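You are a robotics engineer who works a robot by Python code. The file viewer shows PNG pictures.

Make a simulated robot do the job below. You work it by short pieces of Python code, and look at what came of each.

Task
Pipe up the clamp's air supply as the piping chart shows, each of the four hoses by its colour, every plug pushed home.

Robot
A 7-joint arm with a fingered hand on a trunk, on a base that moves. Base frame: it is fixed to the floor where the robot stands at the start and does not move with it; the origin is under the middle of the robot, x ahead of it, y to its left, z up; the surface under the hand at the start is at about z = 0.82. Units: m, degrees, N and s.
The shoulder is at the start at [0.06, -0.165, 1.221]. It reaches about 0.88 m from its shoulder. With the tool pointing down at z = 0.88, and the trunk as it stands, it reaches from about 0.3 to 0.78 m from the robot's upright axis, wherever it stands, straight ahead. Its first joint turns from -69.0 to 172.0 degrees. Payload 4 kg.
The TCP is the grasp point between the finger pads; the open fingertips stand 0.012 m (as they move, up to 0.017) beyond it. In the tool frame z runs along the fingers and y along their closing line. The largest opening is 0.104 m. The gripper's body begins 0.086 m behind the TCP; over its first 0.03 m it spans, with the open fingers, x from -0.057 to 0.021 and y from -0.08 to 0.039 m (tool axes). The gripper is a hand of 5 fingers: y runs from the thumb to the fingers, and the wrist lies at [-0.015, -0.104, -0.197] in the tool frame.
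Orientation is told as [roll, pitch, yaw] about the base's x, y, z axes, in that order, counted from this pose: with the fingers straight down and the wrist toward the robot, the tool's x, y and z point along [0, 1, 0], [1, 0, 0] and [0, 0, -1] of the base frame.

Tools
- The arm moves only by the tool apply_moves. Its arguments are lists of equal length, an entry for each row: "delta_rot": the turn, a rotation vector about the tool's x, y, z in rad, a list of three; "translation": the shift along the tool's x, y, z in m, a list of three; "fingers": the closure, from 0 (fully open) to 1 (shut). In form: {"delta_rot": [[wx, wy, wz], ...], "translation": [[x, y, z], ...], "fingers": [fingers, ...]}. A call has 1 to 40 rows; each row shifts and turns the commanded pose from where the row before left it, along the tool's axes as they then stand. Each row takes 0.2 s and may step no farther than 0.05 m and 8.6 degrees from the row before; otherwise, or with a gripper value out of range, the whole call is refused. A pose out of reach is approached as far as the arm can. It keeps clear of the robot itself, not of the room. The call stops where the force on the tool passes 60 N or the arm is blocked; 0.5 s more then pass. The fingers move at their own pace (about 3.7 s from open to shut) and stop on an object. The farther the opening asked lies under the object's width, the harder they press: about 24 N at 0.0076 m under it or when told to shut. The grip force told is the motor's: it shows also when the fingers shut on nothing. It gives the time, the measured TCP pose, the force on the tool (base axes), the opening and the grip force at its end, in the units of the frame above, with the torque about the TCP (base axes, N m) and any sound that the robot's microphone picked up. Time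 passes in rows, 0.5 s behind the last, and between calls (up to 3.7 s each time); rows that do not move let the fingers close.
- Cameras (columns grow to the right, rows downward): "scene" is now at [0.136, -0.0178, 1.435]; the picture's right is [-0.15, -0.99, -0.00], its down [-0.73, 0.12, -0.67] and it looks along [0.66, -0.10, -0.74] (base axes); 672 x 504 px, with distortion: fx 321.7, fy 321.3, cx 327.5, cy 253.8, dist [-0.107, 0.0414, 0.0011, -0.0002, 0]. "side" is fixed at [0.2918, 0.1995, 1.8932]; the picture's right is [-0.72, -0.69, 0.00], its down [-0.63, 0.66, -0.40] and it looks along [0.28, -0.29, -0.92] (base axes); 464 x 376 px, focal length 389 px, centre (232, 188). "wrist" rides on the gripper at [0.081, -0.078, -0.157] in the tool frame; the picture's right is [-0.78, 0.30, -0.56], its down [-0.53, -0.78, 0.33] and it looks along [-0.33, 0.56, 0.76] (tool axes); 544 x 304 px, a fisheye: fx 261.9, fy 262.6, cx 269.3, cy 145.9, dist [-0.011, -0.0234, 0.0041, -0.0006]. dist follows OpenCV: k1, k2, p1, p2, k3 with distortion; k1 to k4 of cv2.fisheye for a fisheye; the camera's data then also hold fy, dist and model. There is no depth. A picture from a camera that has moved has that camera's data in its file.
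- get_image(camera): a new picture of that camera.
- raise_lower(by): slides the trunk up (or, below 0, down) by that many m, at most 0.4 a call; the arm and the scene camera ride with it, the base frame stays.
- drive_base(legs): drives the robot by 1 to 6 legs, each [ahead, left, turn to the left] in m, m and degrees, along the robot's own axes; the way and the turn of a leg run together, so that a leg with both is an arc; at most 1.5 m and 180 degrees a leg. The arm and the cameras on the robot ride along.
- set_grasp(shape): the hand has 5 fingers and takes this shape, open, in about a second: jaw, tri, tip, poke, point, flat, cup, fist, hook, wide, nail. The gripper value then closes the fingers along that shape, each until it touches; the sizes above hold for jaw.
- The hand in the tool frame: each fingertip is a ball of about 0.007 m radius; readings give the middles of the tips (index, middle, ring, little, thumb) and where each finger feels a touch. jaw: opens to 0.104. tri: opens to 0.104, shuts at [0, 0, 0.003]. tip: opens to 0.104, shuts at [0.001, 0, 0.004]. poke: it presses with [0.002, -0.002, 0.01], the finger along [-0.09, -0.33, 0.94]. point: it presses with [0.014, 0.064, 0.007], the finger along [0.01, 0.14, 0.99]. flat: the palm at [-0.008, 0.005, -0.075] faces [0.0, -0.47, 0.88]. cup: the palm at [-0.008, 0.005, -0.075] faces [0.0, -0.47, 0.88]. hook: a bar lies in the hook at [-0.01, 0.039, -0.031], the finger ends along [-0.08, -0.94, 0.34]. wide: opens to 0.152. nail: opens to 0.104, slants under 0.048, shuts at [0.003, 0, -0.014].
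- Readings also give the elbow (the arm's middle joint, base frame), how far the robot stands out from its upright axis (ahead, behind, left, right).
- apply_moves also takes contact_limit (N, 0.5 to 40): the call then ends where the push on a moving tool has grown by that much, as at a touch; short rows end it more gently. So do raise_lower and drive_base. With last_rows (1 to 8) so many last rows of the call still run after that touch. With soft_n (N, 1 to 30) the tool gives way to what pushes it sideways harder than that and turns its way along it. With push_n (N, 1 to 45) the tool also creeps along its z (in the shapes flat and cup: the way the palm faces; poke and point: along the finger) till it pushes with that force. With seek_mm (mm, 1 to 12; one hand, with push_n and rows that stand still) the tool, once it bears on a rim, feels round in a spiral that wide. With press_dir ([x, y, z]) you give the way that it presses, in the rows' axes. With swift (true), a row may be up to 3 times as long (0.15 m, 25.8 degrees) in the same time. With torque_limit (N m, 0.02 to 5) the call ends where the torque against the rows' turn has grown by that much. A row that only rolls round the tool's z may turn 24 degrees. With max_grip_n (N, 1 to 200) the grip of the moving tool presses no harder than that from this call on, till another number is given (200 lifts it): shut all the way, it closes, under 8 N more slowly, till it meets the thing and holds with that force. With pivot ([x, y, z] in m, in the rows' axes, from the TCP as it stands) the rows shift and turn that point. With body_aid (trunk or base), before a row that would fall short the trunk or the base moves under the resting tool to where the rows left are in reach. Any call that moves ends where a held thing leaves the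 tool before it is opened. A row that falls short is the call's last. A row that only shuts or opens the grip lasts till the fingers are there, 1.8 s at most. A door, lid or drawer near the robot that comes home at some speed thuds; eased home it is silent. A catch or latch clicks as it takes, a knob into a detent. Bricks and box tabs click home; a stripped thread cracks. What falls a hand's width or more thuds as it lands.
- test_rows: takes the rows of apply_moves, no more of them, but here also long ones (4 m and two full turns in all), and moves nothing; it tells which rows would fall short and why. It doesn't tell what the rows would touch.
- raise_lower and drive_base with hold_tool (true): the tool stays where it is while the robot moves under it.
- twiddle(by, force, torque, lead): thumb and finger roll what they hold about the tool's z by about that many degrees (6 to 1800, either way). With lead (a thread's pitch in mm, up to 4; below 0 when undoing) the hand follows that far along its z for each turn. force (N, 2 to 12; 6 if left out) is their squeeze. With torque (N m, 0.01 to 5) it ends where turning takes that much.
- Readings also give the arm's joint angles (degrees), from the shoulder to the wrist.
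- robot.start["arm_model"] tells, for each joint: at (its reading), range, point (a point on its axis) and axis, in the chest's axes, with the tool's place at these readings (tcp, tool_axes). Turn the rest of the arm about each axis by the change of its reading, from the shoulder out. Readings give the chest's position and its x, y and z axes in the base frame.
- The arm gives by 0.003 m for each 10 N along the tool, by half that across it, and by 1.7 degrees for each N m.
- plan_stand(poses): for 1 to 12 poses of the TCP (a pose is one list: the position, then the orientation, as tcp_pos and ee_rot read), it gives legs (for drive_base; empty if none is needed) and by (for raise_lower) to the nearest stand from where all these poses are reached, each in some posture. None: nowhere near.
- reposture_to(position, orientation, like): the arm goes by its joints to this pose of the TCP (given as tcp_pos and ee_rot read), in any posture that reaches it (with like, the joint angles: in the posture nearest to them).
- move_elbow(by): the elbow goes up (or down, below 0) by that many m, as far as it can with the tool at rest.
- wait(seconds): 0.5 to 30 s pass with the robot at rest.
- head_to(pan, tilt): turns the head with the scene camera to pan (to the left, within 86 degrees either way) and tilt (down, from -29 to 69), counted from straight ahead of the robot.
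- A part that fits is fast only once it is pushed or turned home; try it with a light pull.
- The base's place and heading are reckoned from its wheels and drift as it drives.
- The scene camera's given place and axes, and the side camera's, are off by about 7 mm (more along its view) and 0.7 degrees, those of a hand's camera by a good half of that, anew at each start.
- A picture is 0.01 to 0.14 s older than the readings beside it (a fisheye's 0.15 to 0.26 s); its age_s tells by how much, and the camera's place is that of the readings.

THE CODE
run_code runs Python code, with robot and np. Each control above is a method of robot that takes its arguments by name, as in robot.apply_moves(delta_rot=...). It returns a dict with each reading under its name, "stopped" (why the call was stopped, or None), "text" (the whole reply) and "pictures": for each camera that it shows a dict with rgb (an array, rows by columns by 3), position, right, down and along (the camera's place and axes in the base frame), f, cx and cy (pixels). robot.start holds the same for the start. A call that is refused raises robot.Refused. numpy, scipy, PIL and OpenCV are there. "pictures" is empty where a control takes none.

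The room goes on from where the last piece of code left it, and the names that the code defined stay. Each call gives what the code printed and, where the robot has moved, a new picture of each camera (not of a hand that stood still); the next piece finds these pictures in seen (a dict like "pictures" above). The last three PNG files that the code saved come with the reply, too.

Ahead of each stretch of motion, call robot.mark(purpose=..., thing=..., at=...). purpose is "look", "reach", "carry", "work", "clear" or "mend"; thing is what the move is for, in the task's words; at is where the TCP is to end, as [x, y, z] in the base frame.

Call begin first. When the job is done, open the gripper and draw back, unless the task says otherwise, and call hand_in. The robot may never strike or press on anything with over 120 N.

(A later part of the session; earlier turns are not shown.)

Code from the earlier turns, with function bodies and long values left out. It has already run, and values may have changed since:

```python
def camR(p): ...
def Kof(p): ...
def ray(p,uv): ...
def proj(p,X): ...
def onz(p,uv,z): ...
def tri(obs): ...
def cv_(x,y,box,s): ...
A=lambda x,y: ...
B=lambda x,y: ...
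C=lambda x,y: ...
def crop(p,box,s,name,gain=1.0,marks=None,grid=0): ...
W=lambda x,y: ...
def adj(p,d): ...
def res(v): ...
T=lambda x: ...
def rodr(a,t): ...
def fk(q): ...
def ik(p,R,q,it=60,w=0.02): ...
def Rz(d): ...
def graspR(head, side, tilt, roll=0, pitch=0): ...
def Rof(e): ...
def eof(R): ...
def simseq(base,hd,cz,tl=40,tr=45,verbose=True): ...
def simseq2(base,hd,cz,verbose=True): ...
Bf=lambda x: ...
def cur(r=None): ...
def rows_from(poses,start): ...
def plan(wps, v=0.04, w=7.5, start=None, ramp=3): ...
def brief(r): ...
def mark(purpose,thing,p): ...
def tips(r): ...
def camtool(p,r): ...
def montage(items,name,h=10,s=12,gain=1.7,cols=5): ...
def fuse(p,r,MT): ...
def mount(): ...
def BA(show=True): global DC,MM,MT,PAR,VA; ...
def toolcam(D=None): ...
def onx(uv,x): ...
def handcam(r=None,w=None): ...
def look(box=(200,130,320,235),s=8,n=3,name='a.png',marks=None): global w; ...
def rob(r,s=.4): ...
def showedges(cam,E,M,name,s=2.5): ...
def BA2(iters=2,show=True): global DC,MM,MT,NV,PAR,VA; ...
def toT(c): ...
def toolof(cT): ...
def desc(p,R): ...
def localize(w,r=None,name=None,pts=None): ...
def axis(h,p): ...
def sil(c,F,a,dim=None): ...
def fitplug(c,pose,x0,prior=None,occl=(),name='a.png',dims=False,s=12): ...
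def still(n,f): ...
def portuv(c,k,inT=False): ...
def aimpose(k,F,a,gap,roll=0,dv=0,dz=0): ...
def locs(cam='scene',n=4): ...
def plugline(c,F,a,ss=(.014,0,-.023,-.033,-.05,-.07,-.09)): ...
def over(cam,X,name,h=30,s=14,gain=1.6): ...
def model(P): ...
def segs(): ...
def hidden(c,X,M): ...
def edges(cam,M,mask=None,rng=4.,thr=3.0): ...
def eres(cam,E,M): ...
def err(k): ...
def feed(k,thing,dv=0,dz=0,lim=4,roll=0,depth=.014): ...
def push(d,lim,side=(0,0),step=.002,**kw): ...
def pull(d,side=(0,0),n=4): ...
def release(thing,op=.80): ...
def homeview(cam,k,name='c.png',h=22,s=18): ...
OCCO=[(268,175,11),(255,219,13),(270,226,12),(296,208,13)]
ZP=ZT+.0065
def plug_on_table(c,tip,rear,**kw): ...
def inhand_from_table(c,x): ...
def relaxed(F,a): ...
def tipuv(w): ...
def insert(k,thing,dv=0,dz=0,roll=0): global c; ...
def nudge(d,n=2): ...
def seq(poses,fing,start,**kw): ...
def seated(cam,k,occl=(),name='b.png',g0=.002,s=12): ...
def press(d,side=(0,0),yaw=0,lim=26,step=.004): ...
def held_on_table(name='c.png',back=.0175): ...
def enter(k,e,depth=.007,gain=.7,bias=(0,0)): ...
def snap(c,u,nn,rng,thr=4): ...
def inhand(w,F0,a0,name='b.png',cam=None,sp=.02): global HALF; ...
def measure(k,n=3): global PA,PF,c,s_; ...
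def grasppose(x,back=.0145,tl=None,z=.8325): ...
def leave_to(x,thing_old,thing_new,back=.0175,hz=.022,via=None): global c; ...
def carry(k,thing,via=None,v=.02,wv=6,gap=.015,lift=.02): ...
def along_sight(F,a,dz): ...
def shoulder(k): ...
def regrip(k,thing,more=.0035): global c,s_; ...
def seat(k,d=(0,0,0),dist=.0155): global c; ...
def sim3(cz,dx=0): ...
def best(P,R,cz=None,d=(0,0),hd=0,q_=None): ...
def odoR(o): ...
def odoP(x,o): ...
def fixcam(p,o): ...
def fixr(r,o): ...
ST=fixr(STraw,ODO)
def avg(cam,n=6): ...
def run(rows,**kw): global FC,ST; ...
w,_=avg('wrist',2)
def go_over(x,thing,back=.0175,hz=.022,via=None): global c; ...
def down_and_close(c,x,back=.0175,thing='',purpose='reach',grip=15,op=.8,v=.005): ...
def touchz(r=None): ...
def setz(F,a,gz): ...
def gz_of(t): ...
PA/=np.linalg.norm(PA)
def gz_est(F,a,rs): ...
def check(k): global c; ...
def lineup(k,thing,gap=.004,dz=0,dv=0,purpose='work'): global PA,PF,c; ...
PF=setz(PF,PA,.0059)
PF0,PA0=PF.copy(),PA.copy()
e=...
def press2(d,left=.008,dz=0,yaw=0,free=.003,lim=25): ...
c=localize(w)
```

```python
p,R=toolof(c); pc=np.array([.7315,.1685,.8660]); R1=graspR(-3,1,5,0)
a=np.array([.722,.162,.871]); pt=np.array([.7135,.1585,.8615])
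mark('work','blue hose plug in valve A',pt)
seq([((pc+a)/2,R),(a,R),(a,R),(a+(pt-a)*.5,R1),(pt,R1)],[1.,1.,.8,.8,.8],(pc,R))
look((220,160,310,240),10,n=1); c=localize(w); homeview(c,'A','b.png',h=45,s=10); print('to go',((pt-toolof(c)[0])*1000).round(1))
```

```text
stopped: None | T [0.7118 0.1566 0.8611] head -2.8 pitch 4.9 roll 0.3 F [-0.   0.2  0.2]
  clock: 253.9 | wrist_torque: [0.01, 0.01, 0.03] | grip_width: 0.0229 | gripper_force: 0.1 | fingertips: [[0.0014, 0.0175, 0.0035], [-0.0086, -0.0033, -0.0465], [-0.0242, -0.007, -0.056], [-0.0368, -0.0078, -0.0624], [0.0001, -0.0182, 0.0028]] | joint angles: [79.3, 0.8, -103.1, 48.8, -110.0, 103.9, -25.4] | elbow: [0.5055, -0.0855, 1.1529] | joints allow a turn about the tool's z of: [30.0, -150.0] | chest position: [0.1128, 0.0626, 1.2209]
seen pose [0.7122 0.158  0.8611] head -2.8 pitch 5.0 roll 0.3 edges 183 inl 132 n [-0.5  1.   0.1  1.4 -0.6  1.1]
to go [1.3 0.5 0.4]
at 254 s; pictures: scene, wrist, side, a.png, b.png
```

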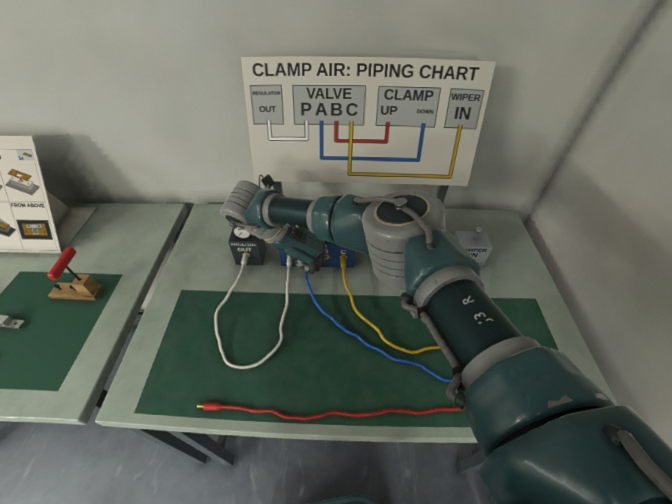

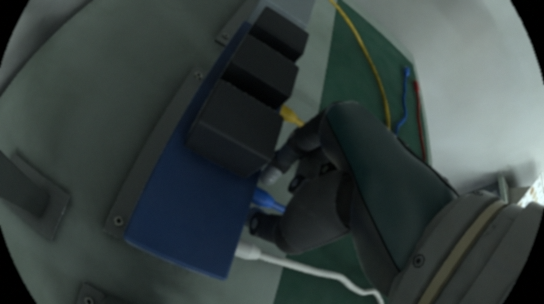

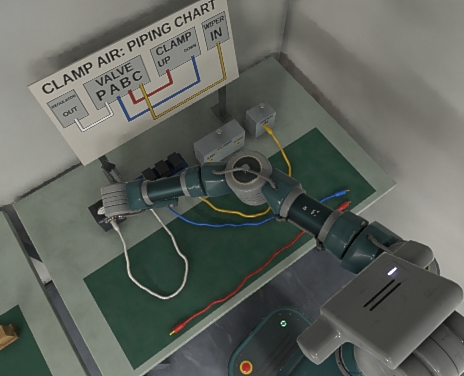

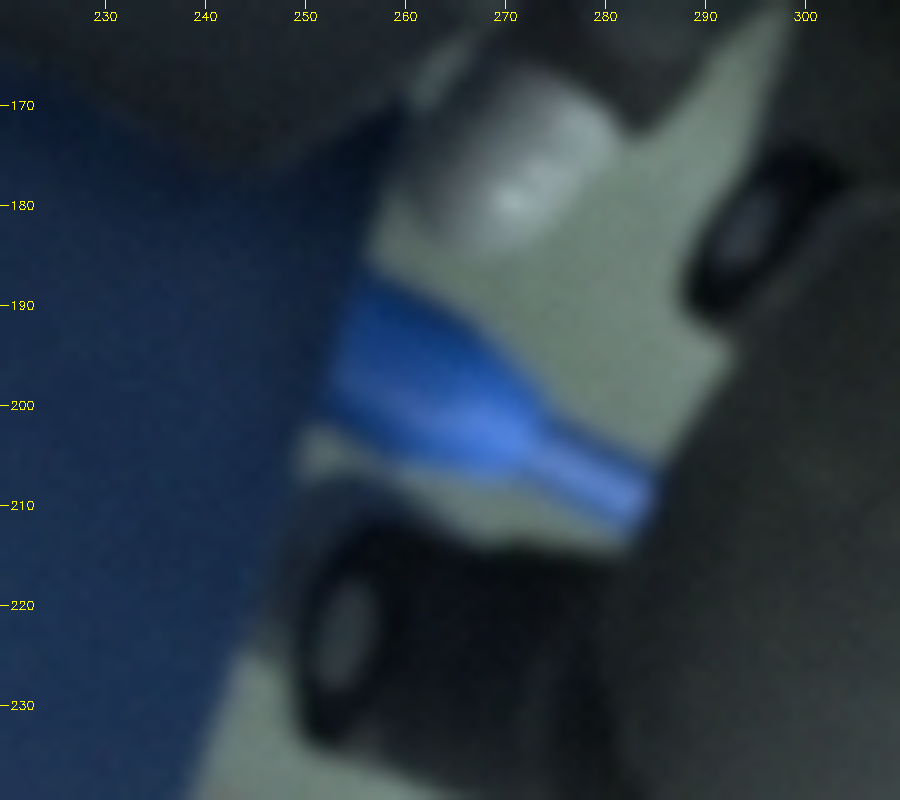

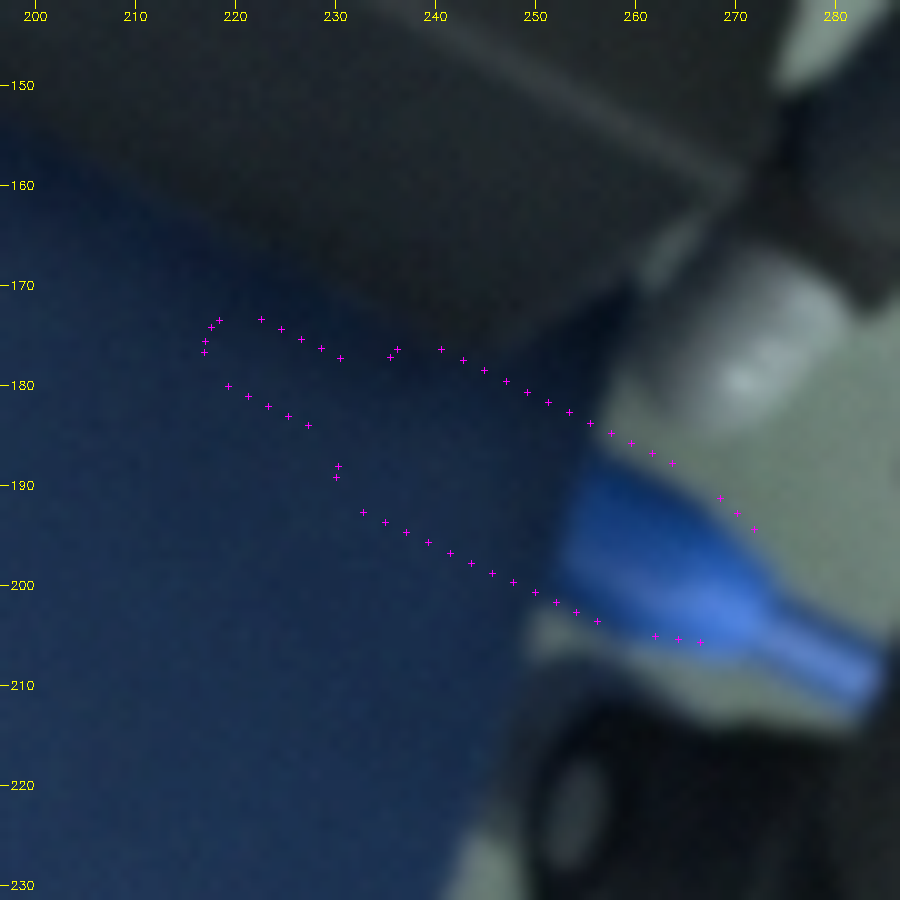

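```python
p,R=toolof(c)
seq([(p,R),(p+[-.002,0,0],R),(p+[-.0042,0,0],R)],[1.]*3,(p,R),max_grip_n=16)
look((220,160,310,240),10,n=1); c=localize(w); homeview(c,'A','b.png',h=45,s=10)
sd=locs('side',2); crop(sd,(270,160,370,240),10,'c.png',1.2,None,10);
```

```text
stopped: None | T [0.7122 0.1578 0.8605] head -2.4 pitch 5.3 roll 0.7 F [8.5 1.4 0. ]
  clock: 255.9 | wrist_torque: [-0.01, 0.0, 0.03] | grip_width: 0.01 | gripper_force: 15.9 | fingertips: [[0.001, 0.0084, 0.003], [-0.0088, -0.0037, -0.0559], [-0.0249, -0.0069, -0.0632], [-0.0371, -0.0058, -0.0671], [0.0008, -0.0129, 0.0025]] | touch: [[0.0011, 0.0034, 0.0023], -, -, -, [0.0016, -0.0092, 0.0026]] | joint angles: [79.5, 1.8, -103.0, 51.2, -110.1, 104.0, -24.1] | elbow: [0.5049, -0.091, 1.1521] | joints allow a turn about the tool's z of: [40.0, -150.0] | chest position: [0.1147, 0.0619, 1.2188]
seen pose [0.7118 0.1578 0.8608] head -2.6 pitch 5.3 roll 0.4 edges 188 inl 139 n [-0.7 -0.1 -0.3  1.9  1.4  2.5]
at 256 s; pictures: scene, wrist, side, a.png, b.png, c.png
```

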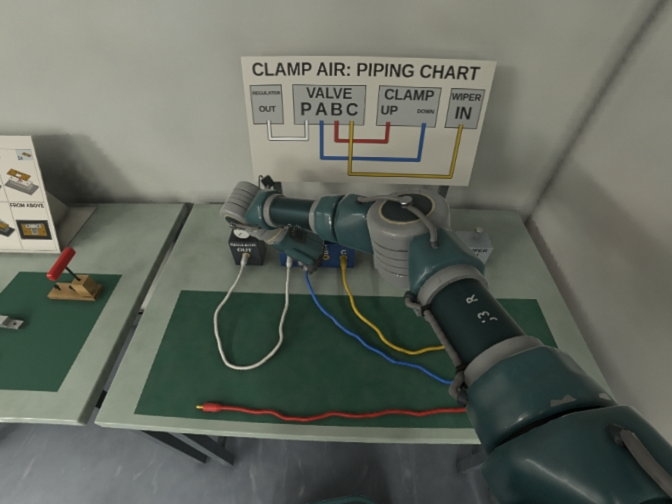

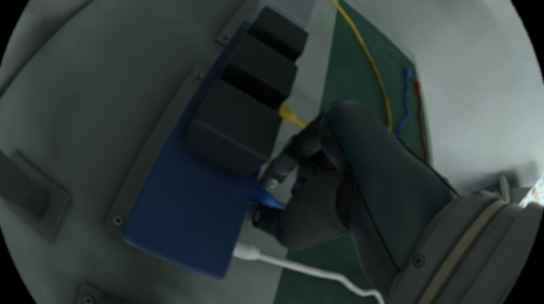

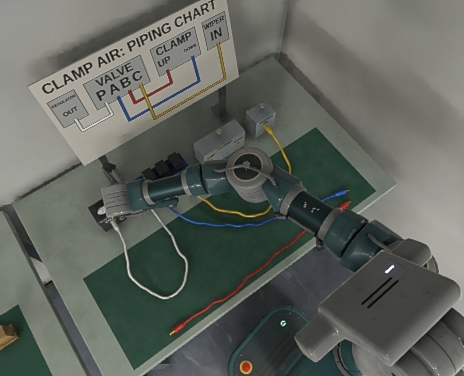

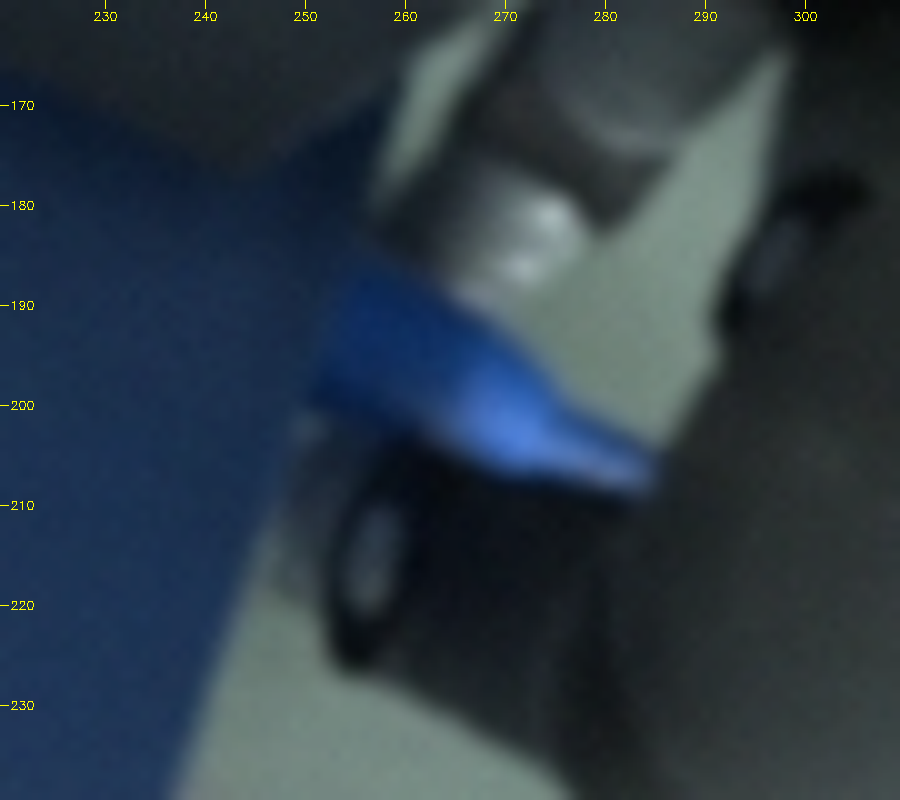

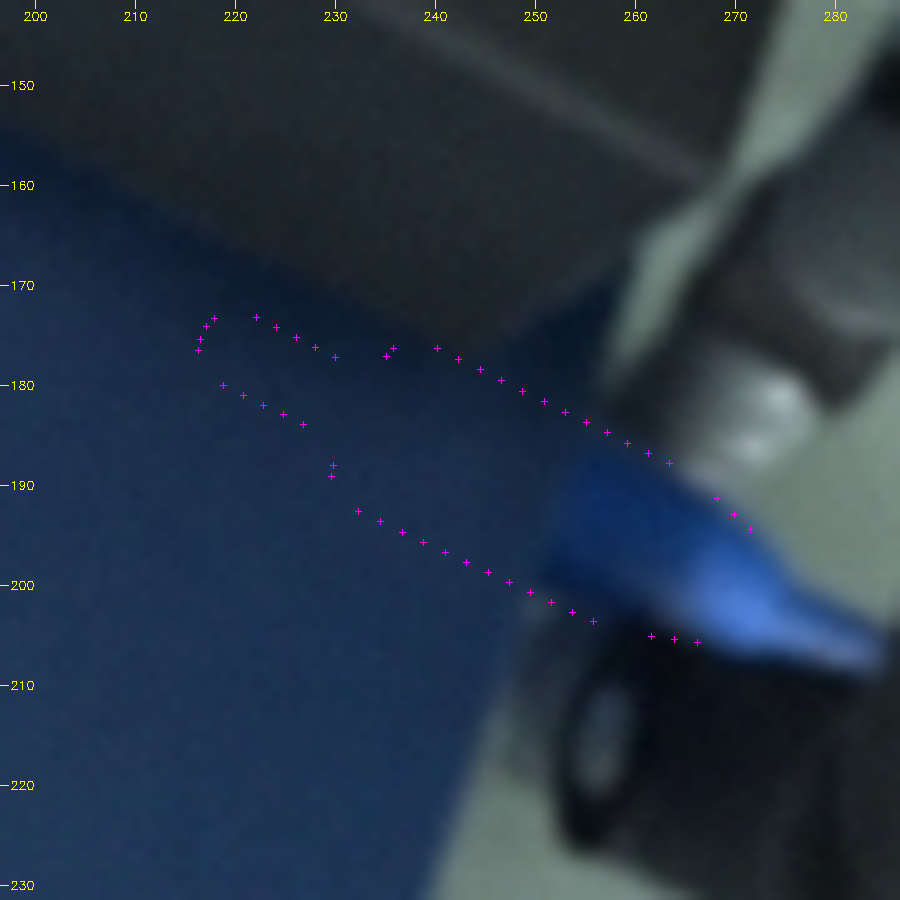

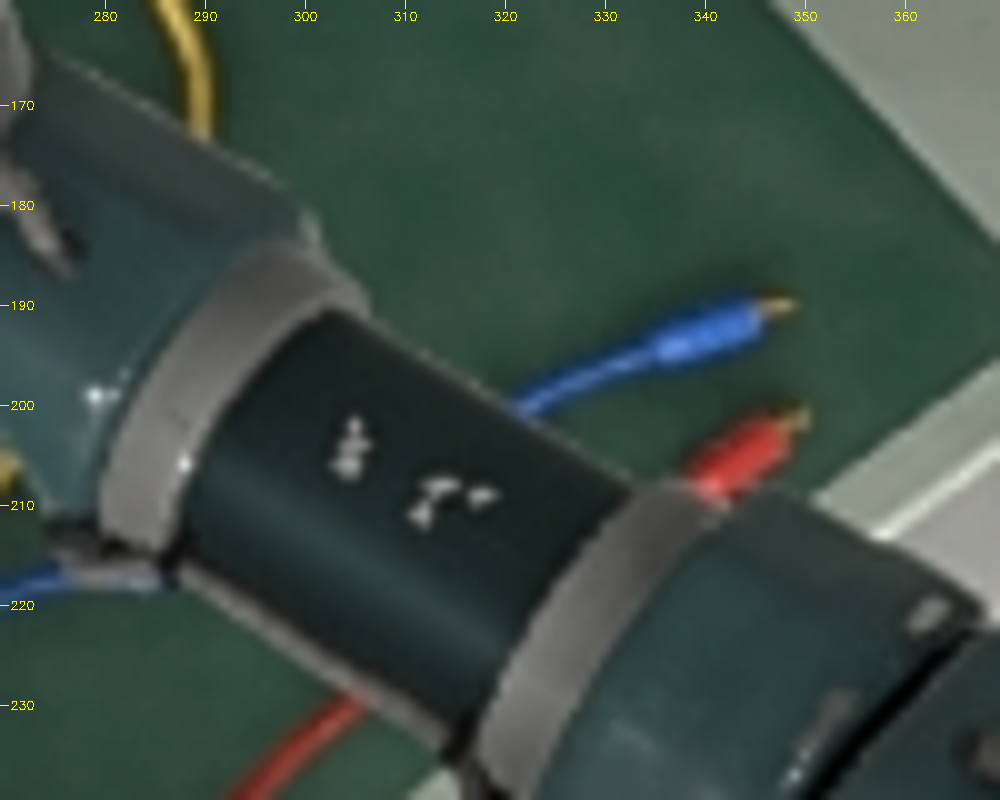

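```python
t_=onz(sd,(349,190),ZP); r_=onz(sd,(334,195),ZP); a=(t_-r_)/np.linalg.norm(t_-r_); F=t_-.014*a
x=np.array([F[0],F[1],np.degrees(np.arctan2(a[1],a[0]))]); print(x,np.linalg.norm(t_-r_),'red',onz(sd,(350.5,201),ZP),onz(sd,(340,208.5),ZP))
print(best(grasppose(x,.0185)[0],grasppose(x,.0185)[1],q_=np.array([80,40,-110,90,-105,95,-10.])))
leave_to(x,'blue hose plug in valve A','blue hose, second plug',back=.0185,hz=.024)
```

```text
[   0.4267   -0.2974 -106.6194] 0.04961503076184827 red [ 0.3938 -0.29    0.827 ] [ 0.3944 -0.2486  0.827 ]
(0.001, array([  72.,   86., -106.,  101.,  -76.,   87.,   39.]), 28)
23 every row is in reach
stopped: None | T [0.7115 0.1575 0.8622] head -2.4 pitch 5.3 roll 0.7 F [-0.1  0.6  1.1]
  clock: 258.2 | mean force: [-0.29, 0.2, -0.38] | wrist_torque: [0.02, -0.05, -0.02] | grip_width: 0.0204 | gripper_force: 0.1 | fingertips: [[0.0003, 0.0164, 0.0042], [-0.009, -0.0038, -0.0486], [-0.0247, -0.0069, -0.0554], [-0.0373, -0.0084, -0.0631], [0.0004, -0.0194, 0.0024]] | joint angles: [79.4, 1.6, -103.1, 50.6, -110.1, 103.8, -24.6] | elbow: [0.5019, -0.0921, 1.1568] | joints allow a turn about the tool's z of: [30.0, -150.0] | chest position: [0.1126, 0.0625, 1.2203]
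stopped: None | T [ 0.4253 -0.2794  0.8584] head -106.6 pitch 3.8 roll 0.9 F [ 0.4  0.4 -0.5]
  clock: 263.4 | wrist_torque: [0.03, 0.0, -0.01] | grip_width: 0.0204 | gripper_force: 0.1 | fingertips: [[0.0003, 0.0164, 0.0042], [-0.0091, -0.0039, -0.0465], [-0.0247, -0.0069, -0.0554], [-0.0374, -0.0083, -0.0616], [-0.0004, -0.0184, 0.0033]] | joint angles: [91.3, 88.2, -120.4, 104.5, -75.7, 91.2, 41.2] | elbow: [0.1997, -0.4373, 1.2116] | joints allow a turn about the tool's z of: [130.0, -140.0] | chest position: [0.1103, 0.0588, 1.2197]
seen pose [ 0.4266 -0.2799  0.8581] head -106.7 pitch 3.8 roll 0.9 edges 21 inl 21 n [-0.5  0.3 -0.2 -0.6 -0.6  0.3]
at 263 s; pictures: scene, wrist, side, a.png
```

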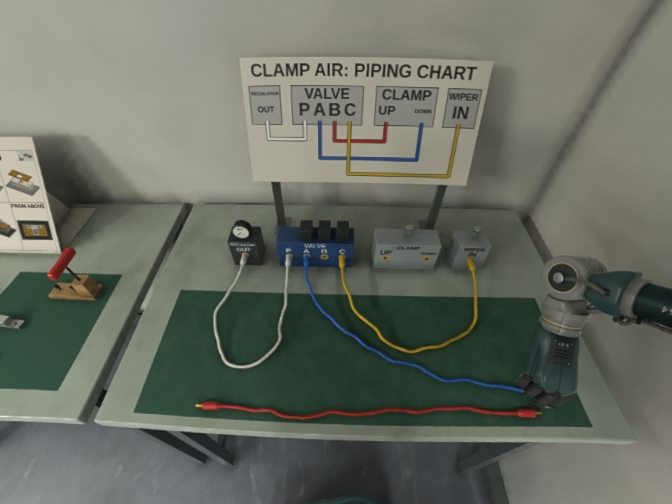

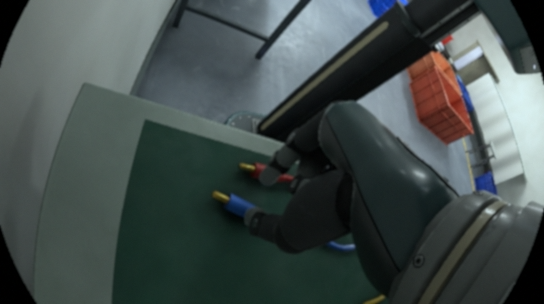

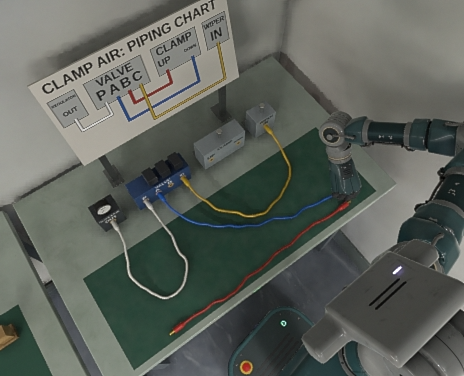

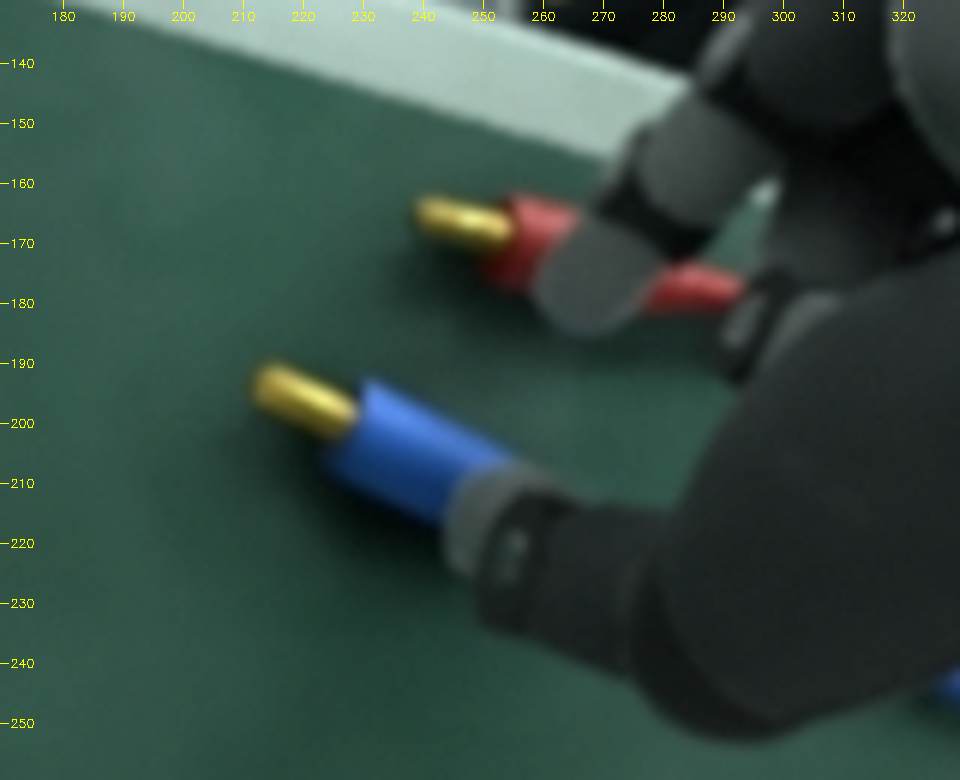

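```python
def pick(c,x,back=.0185,thing='',purpose='reach',v=.005):
    pg,Rg=grasppose(x,back); st=toolof(c); mark(purpose,thing,pg)
    rows,_=plan([(pg+[0,0,.013],Rg,.8),(pg+[0,0,.0012],Rg,.8)],v=v,w=3,start=st,ramp=1); rows['fingers'][-1]=.855
    dn=(Rg.T@[0,0,-.0012])
    for i in range(4): rows['translation'].append(dn.tolist()); rows['delta_rot'].append([0,0,0]); rows['fingers'].append(.855)
    r=run(rows,contact_limit=5)
    if r['tcp_pos'][2]>.8352: print('STOPPED HIGH, not closing'); return False
    k=np.clip((4.8-r['contact_force'][2])/2.3,0,2)/1.2
    run(dict(delta_rot=[[0,0,0]]*3,translation=[(k*dn).tolist(),[0,0,0],[0,0,0]],fingers=[.855,.855,1.]),max_grip_n=5); return True
x=plug_on_table(c,(211.5,192.5),(258,214),occl=OCCO,name='b.png')
if pick(c,x,thing='blue hose, second plug'):
    look((190,140,320,250),7,n=1); c=localize(w); PF0,PA0=held_on_table(back=.0185)
```

```text
plug front u,v,head [   0.43     -0.2984 -101.4693]
stopped: stopped in row 10: the force on the tool changed by as much as was asked; the commanded pose now lies on the row's line, as far along as the tool got | T [ 0.4328 -0.2785  0.8325] head -101.9 pitch 3.9 roll 1.1 F [-0.1 -1.2  1.6]
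  clock: 265.9 | wrist_torque: [-0.01, 0.01, -0.04] | grip_width: 0.0123 | gripper_force: 2.6 | fingertips: [[0.0017, 0.01, 0.0033], [-0.0087, -0.0028, -0.0542], [-0.0252, -0.0056, -0.0611], [-0.0361, -0.0069, -0.067], [0.0012, -0.013, 0.0031]] | touch: [[0.0012, 0.0049, 0.0047], -, -, -, [-0.0004, -0.0073, 0.006]] | joint angles: [88.0, 84.4, -121.5, 102.3, -77.6, 87.7, 37.5] | elbow: [0.2204, -0.4407, 1.2081] | joints allow a turn about the tool's z of: [130.0, -130.0] | chest position: [0.1103, 0.0591, 1.2197] | stopped in row 10: the force on the tool changed by as much as was asked; the commanded pose now lies on the row's line, as far along as the tool got
stopped: None | T [ 0.4321 -0.2789  0.8318] head -101.7 pitch 3.9 roll 1.0 F [ 0.4 -0.4  3.1]
  clock: 267.1 | mean force: [0.23, -0.58, 3.32] | wrist_torque: [-0.01, 0.03, -0.02] | grip_width: 0.0118 | gripper_force: 4.8 | fingertips: [[0.0017, 0.01, 0.0033], [-0.0075, -0.0025, -0.0543], [-0.0251, -0.0062, -0.0616], [-0.0376, -0.0072, -0.0676], [0.001, -0.0143, 0.0033]] | touch: [[0.0015, 0.0065, 0.0061], -, -, -, [-0.0004, -0.0073, 0.0047]] | joint angles: [87.8, 84.1, -121.6, 102.1, -77.5, 87.5, 37.4] | elbow: [0.2213, -0.4387, 1.2057] | joints allow a turn about the tool's z of: [130.0, -130.0] | chest position: [0.1103, 0.0591, 1.2197]
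seen pose [ 0.4322 -0.2791  0.8311] head -101.8 pitch 4.0 roll 1.0 edges 21 inl 21 n [-0.2  0.4  0.  -0.6 -0.2 -0.1]
plug front u,v,head [   0.4311   -0.2988 -101.2524]
in hand: front [ 0.0192 -0.0029  0.0054] axis [ 0.9976 -0.0076  0.0693] at x=0 [ 0.     -0.0028  0.0041]
at 267 s; pictures: scene, wrist, side, b.png, a.png, c.png
```

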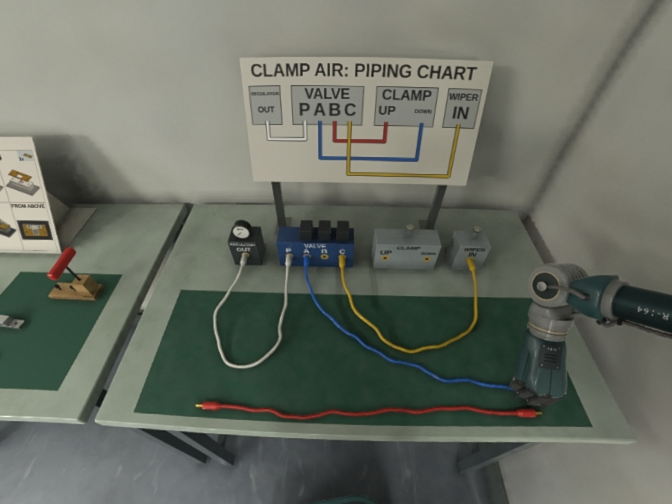

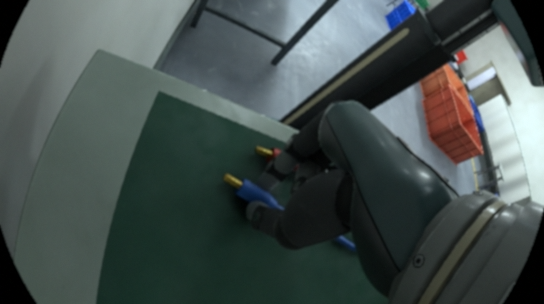

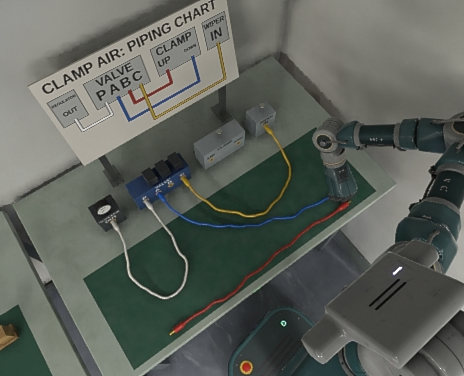

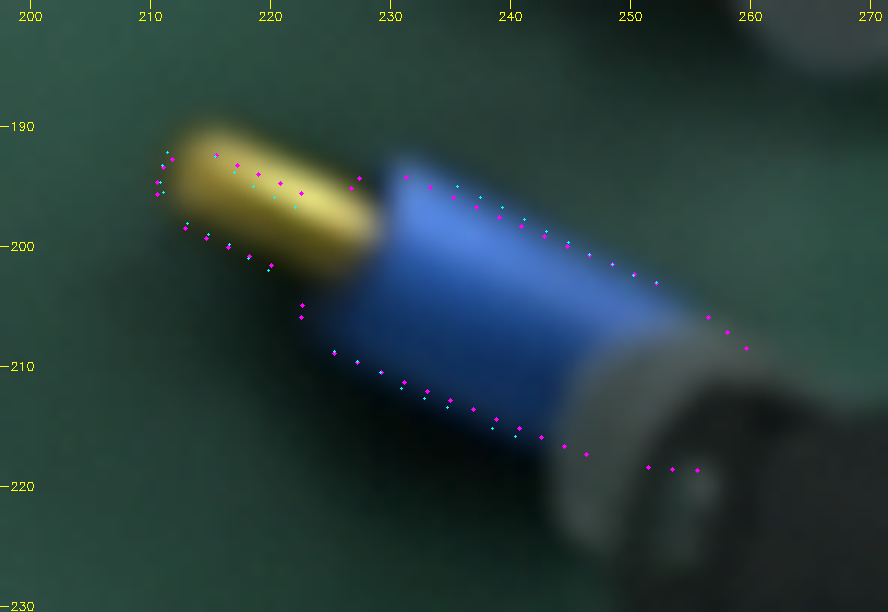

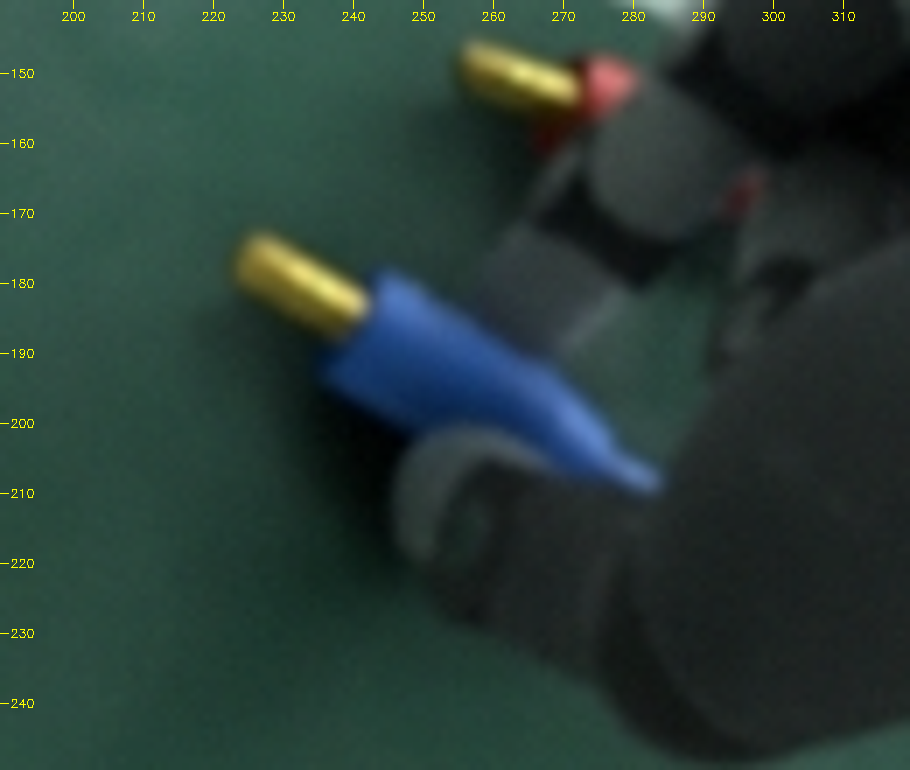

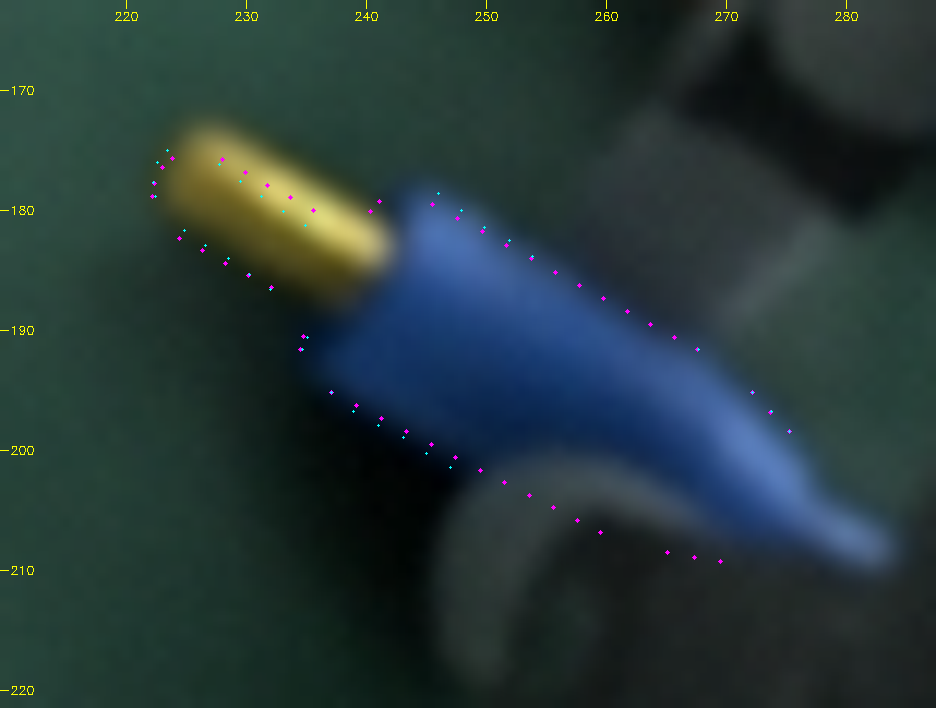

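```python
def carry(k,thing,via,v=.022,wv=6.5,gap=.015,grip=13):
    p1,Rg=aimpose(k,PF,PA,gap); p,R=toolof(c); st=(p+[0,0,.008],R)
    wps=[(p+[0,0,.024]+.08*(via[0][0]-p)*[1,1,0],R,1.)]+via+[(p1+[-.022,0,.003],Rg,1.),(p1,Rg,1.)]
    rows,poses=plan(wps,v=v,w=wv,start=st,ramp=3)
    dr,tr=rows_from([st]+poses,(p,R)); t=robot.test_rows(delta_rot=dr,translation=tr,fingers=[1.]*len(dr))['text']; print(len(poses),t.split('\n')[0],p1)
    if not t.startswith('every row'): return False
    mark('carry',thing,p1); seq([(p+[0,0,.004],R),st],[1.,1.],(p,R))
    if not all(isinstance(ST['touch'][i],(list,tuple)) for i in (0,4)) or touchz()>.0052: print('SHALLOW'); return False
    run(rows,max_grip_n=grip); return True
def measure(k,n=2):
    global c,PF,PA
    look((205,155,305,225),9,n=n); c=localize(w); PF,PA=inhand(w,setz(PF0,PA0,gz_of(touchz())),PA0,cam=c); PF=setz(PF,PA,gz_est(PF,PA,[ST])); return err(k)
PA0[1]=.02; PF0[1]=-.002; PF0=setz(PF0,PA0,.0052); PF,PA=PF0.copy(),PA0.copy()
if carry('DOWN','blue hose plug to clamp DOWN',[(np.array([.515,-.245,.885]),graspR(-75,1,4,0),1.),(np.array([.60,-.165,.888]),graspR(-28,1,4,0),1.)]):
    e=measure('DOWN')
```

```text
20 every row is in reach [ 0.6875 -0.1273  0.8643]
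stopped: None | T [ 0.432  -0.2785  0.8391] head -101.8 pitch 4.0 roll 1.0 F [-0.3  0.8  0.8]
  clock: 267.9 | wrist_torque: [0.01, 0.01, 0.03] | grip_width: 0.0114 | gripper_force: 5.0 | fingertips: [[0.0008, 0.0103, 0.0033], [-0.0072, -0.002, -0.0575], [-0.0265, -0.0047, -0.0631], [-0.0374, -0.0064, -0.0689], [0.0, -0.0132, 0.0014]] | touch: [[0.0012, 0.0052, 0.005], -, -, -, [-0.0005, -0.008, 0.0042]] | joint angles: [88.5, 84.9, -120.8, 103.0, -77.6, 88.8, 37.9] | elbow: [0.2171, -0.4382, 1.2078] | joints allow a turn about the tool's z of: [130.0, -130.0] | chest position: [0.1103, 0.0589, 1.2197]
stopped: None | T [ 0.6866 -0.1278  0.8654] head 1.5 pitch 3.9 roll -0.5 F [-0.2  0.2 -0.7]
  clock: 272.2 | wrist_torque: [0.0, -0.01, -0.04] | grip_width: 0.0098 | gripper_force: 13.2 | fingertips: [[0.001, 0.0094, 0.0027], [-0.0078, -0.0022, -0.0585], [-0.0245, -0.0041, -0.0649], [-0.037, -0.0049, -0.0694], [-0.0002, -0.0119, 0.0016]] | touch: [[0.0012, 0.0053, 0.0051], -, -, -, [0.0001, -0.0073, 0.0041]] | joint angles: [92.3, 43.6, -121.5, 89.8, -111.8, 90.2, -27.9] | elbow: [0.4274, -0.3252, 1.2205] | joints allow a turn about the tool's z of: [220.0, -110.0] | chest position: [0.1117, 0.0614, 1.2204]
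seen pose [ 0.6875 -0.1262  0.8644] head 1.3 pitch 4.1 roll -0.4 edges 90 inl 68 n [-1.2  0.6 -0.4 -0.9 -0.3  1.5]
shift mm [-0.4  -1.5   0.13] pitch/yaw deg [-0.4  1.5] front [ 0.0183 -0.0024  0.0071] axis [0.9963 0.046  0.0756] tip [ 0.0323 -0.0017  0.0081]
gz touch 0.0056 side 0.0064 now 0.0057
tip-port mm [-15.46   1.72  -0.61] plug head -1.3 pitch -0.3
at 272 s; pictures: scene, wrist, side, a.png, b.png
```

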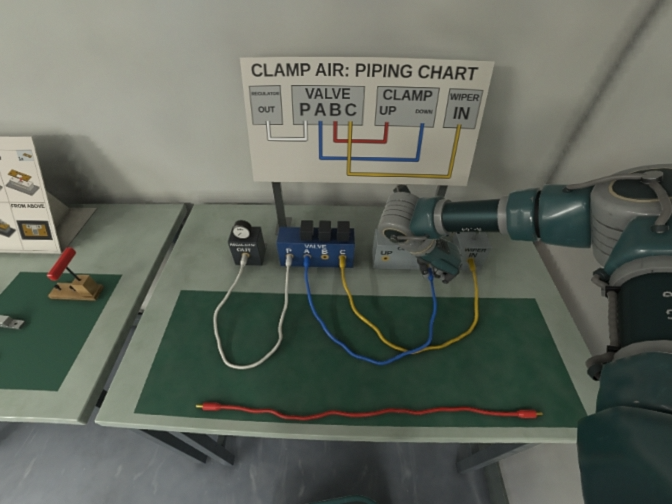

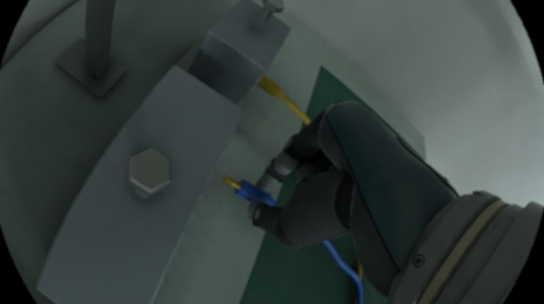

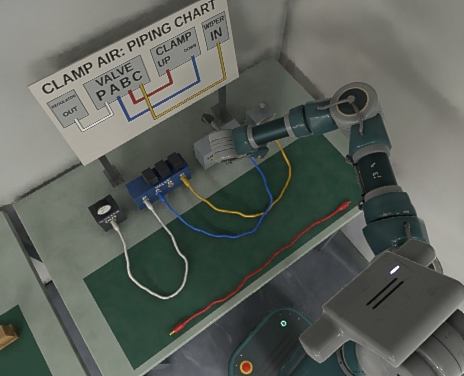

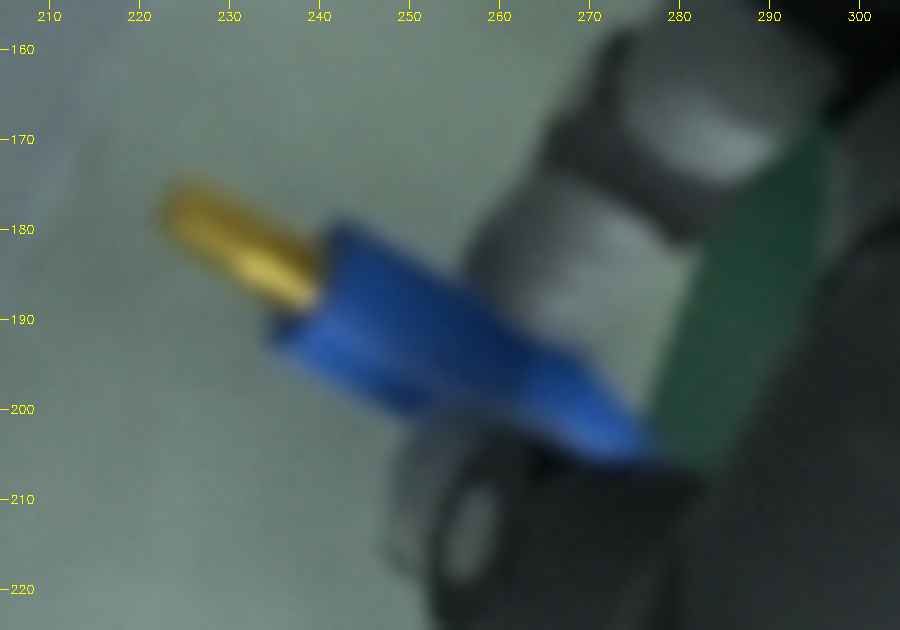

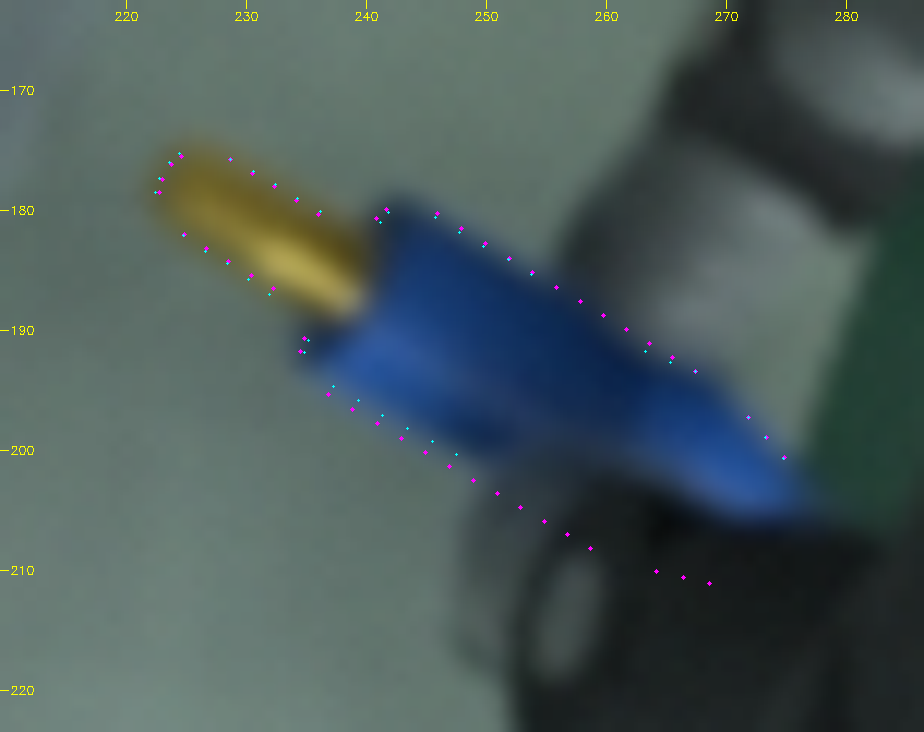

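```python
c=localize(w,name='a.png'); e=err('DOWN')
```

```text
seen pose [ 0.6875 -0.1262  0.8644] head 1.3 pitch 4.1 roll -0.4 edges 90 inl 68 n [-1.2  0.6 -0.4 -0.9 -0.3  1.5]
tip-port mm [-15.46   1.72  -0.61] plug head -1.3 pitch -0.3
at 272 s; pictures: a.png
```

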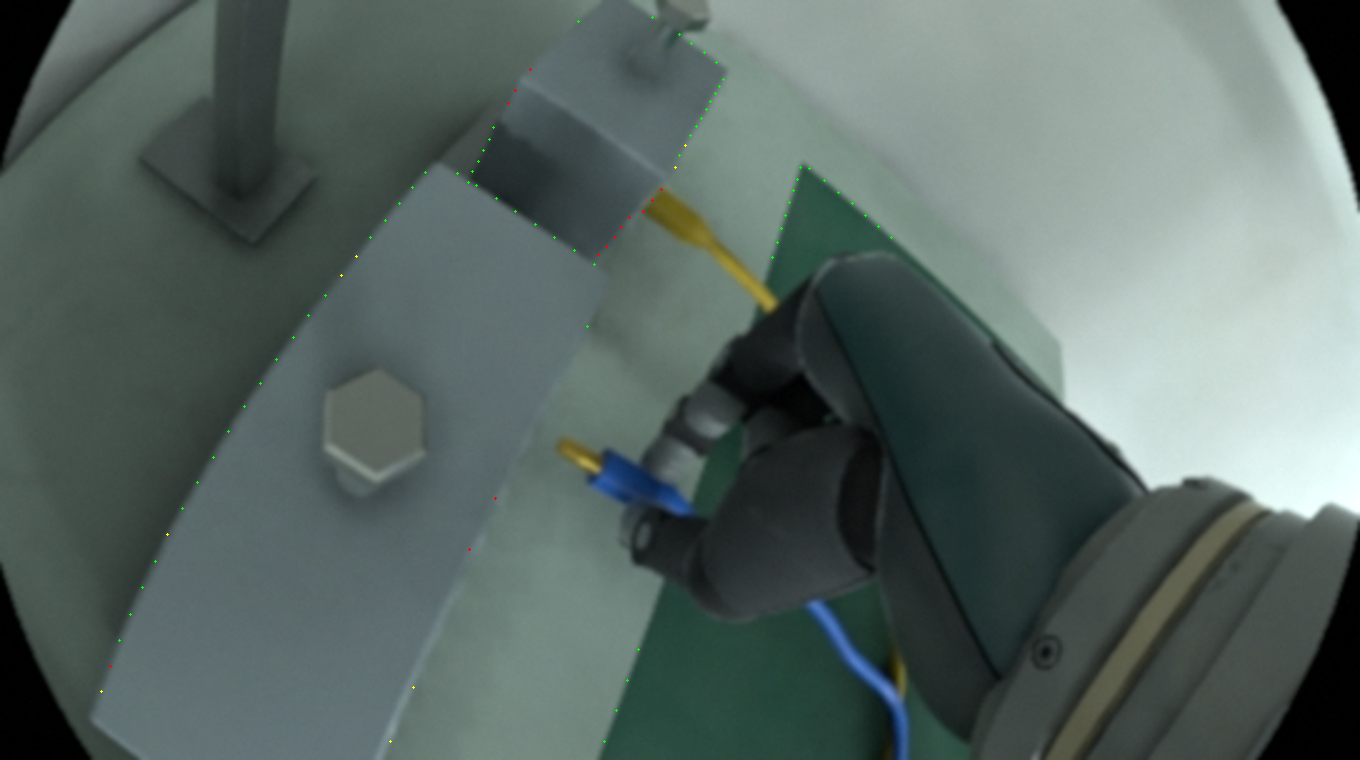

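```python
PF0,PA0=PF.copy(),PA.copy()
e=lineup('DOWN','blue hose plug into clamp DOWN',.0045,.0002,.0002)
if abs(e[1])<2.2 and abs(e[2])<2.2:
    push(.012-e[0]/1000,6,side=(-.8*(e[1]/1000),-.8*(e[2]/1000-.0005)),step=.002); e=check('DOWN')
```

```text
stopped: None | T [ 0.6978 -0.1294  0.8644] head 2.6 pitch 4.0 roll 0.4 F [ 0.6  0.4 -0.3]
  clock: 273.5 | wrist_torque: [0.01, 0.02, 0.0] | grip_width: 0.0098 | gripper_force: 13.5 | fingertips: [[0.001, 0.0094, 0.0027], [-0.0078, -0.0022, -0.0585], [-0.0245, -0.0041, -0.0649], [-0.037, -0.0049, -0.0694], [-0.0002, -0.0119, 0.0016]] | touch: [[0.0017, 0.005, 0.0049], -, -, -, [-0.0008, -0.0069, 0.004]] | joint angles: [92.1, 43.5, -121.2, 87.9, -111.9, 88.7, -30.7] | elbow: [0.4243, -0.3223, 1.2198] | joints allow a turn about the tool's z of: [220.0, -110.0] | chest position: [0.1115, 0.0613, 1.2204]
seen pose [ 0.6978 -0.1277  0.864 ] head 2.4 pitch 4.0 roll 0.5 edges 90 inl 66 n [-0.5  0.5 -0.8 -2.2  0.6  2.3]
tip-port mm [-5.32  0.94 -0.93] plug head -0.2 pitch -0.4
shift mm [-0.91 -0.24 -0.02] pitch/yaw deg [0.  0.4] front [ 0.0174 -0.0025  0.007 ] axis [0.9959 0.0533 0.0752] tip [ 0.0313 -0.0018  0.0081]
tip change [-0.92 -0.05 -0.1 ]
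gz touch 0.0053 side 0.0070 now 0.0057
tip-port mm [-5.77  0.99 -0.9 ] plug head -0.2 pitch -0.4
stopped: stopped in row 8: the force on the tool changed by as much as was asked; the commanded pose now lies on the row's line, as far along as the tool got | T [ 0.7066 -0.1298  0.8647] head 2.6 pitch 3.9 roll 0.5 F [-3.6 -0.1 -0.3]
  clock: 275.6 | wrist_torque: [0.03, 0.0, -0.02] | grip_width: 0.0097 | gripper_force: 13.0 | fingertips: [[0.001, 0.0094, 0.0027], [-0.0078, -0.0022, -0.0585], [-0.0245, -0.0041, -0.0649], [-0.037, -0.0049, -0.0694], [-0.0002, -0.0119, 0.0016]] | touch: [[0.0008, 0.0054, 0.0045], -, -, -, [-0.0011, -0.0074, 0.0032]] | joint angles: [91.8, 42.5, -120.8, 85.2, -111.5, 88.2, -32.4] | elbow: [0.4322, -0.3181, 1.2174] | joints allow a turn about the tool's z of: [220.0, -110.0] | chest position: [0.1113, 0.0605, 1.2207] | stopped in row 8: the force on the tool changed by as much as was asked; the commanded pose now lies on the row's line, as far along as the tool got
seen pose [ 0.7078 -0.1288  0.8645] head 2.5 pitch 3.9 roll 0.5 edges 84 inl 68 n [-1.   0.1 -1.   0.1 -0.4  1.2]
tip-port mm [ 4.23  0.   -0.43] plug head -0.1 pitch -0.4
at 276 s; pictures: scene, wrist, side, d.png, b.png, a.png
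```

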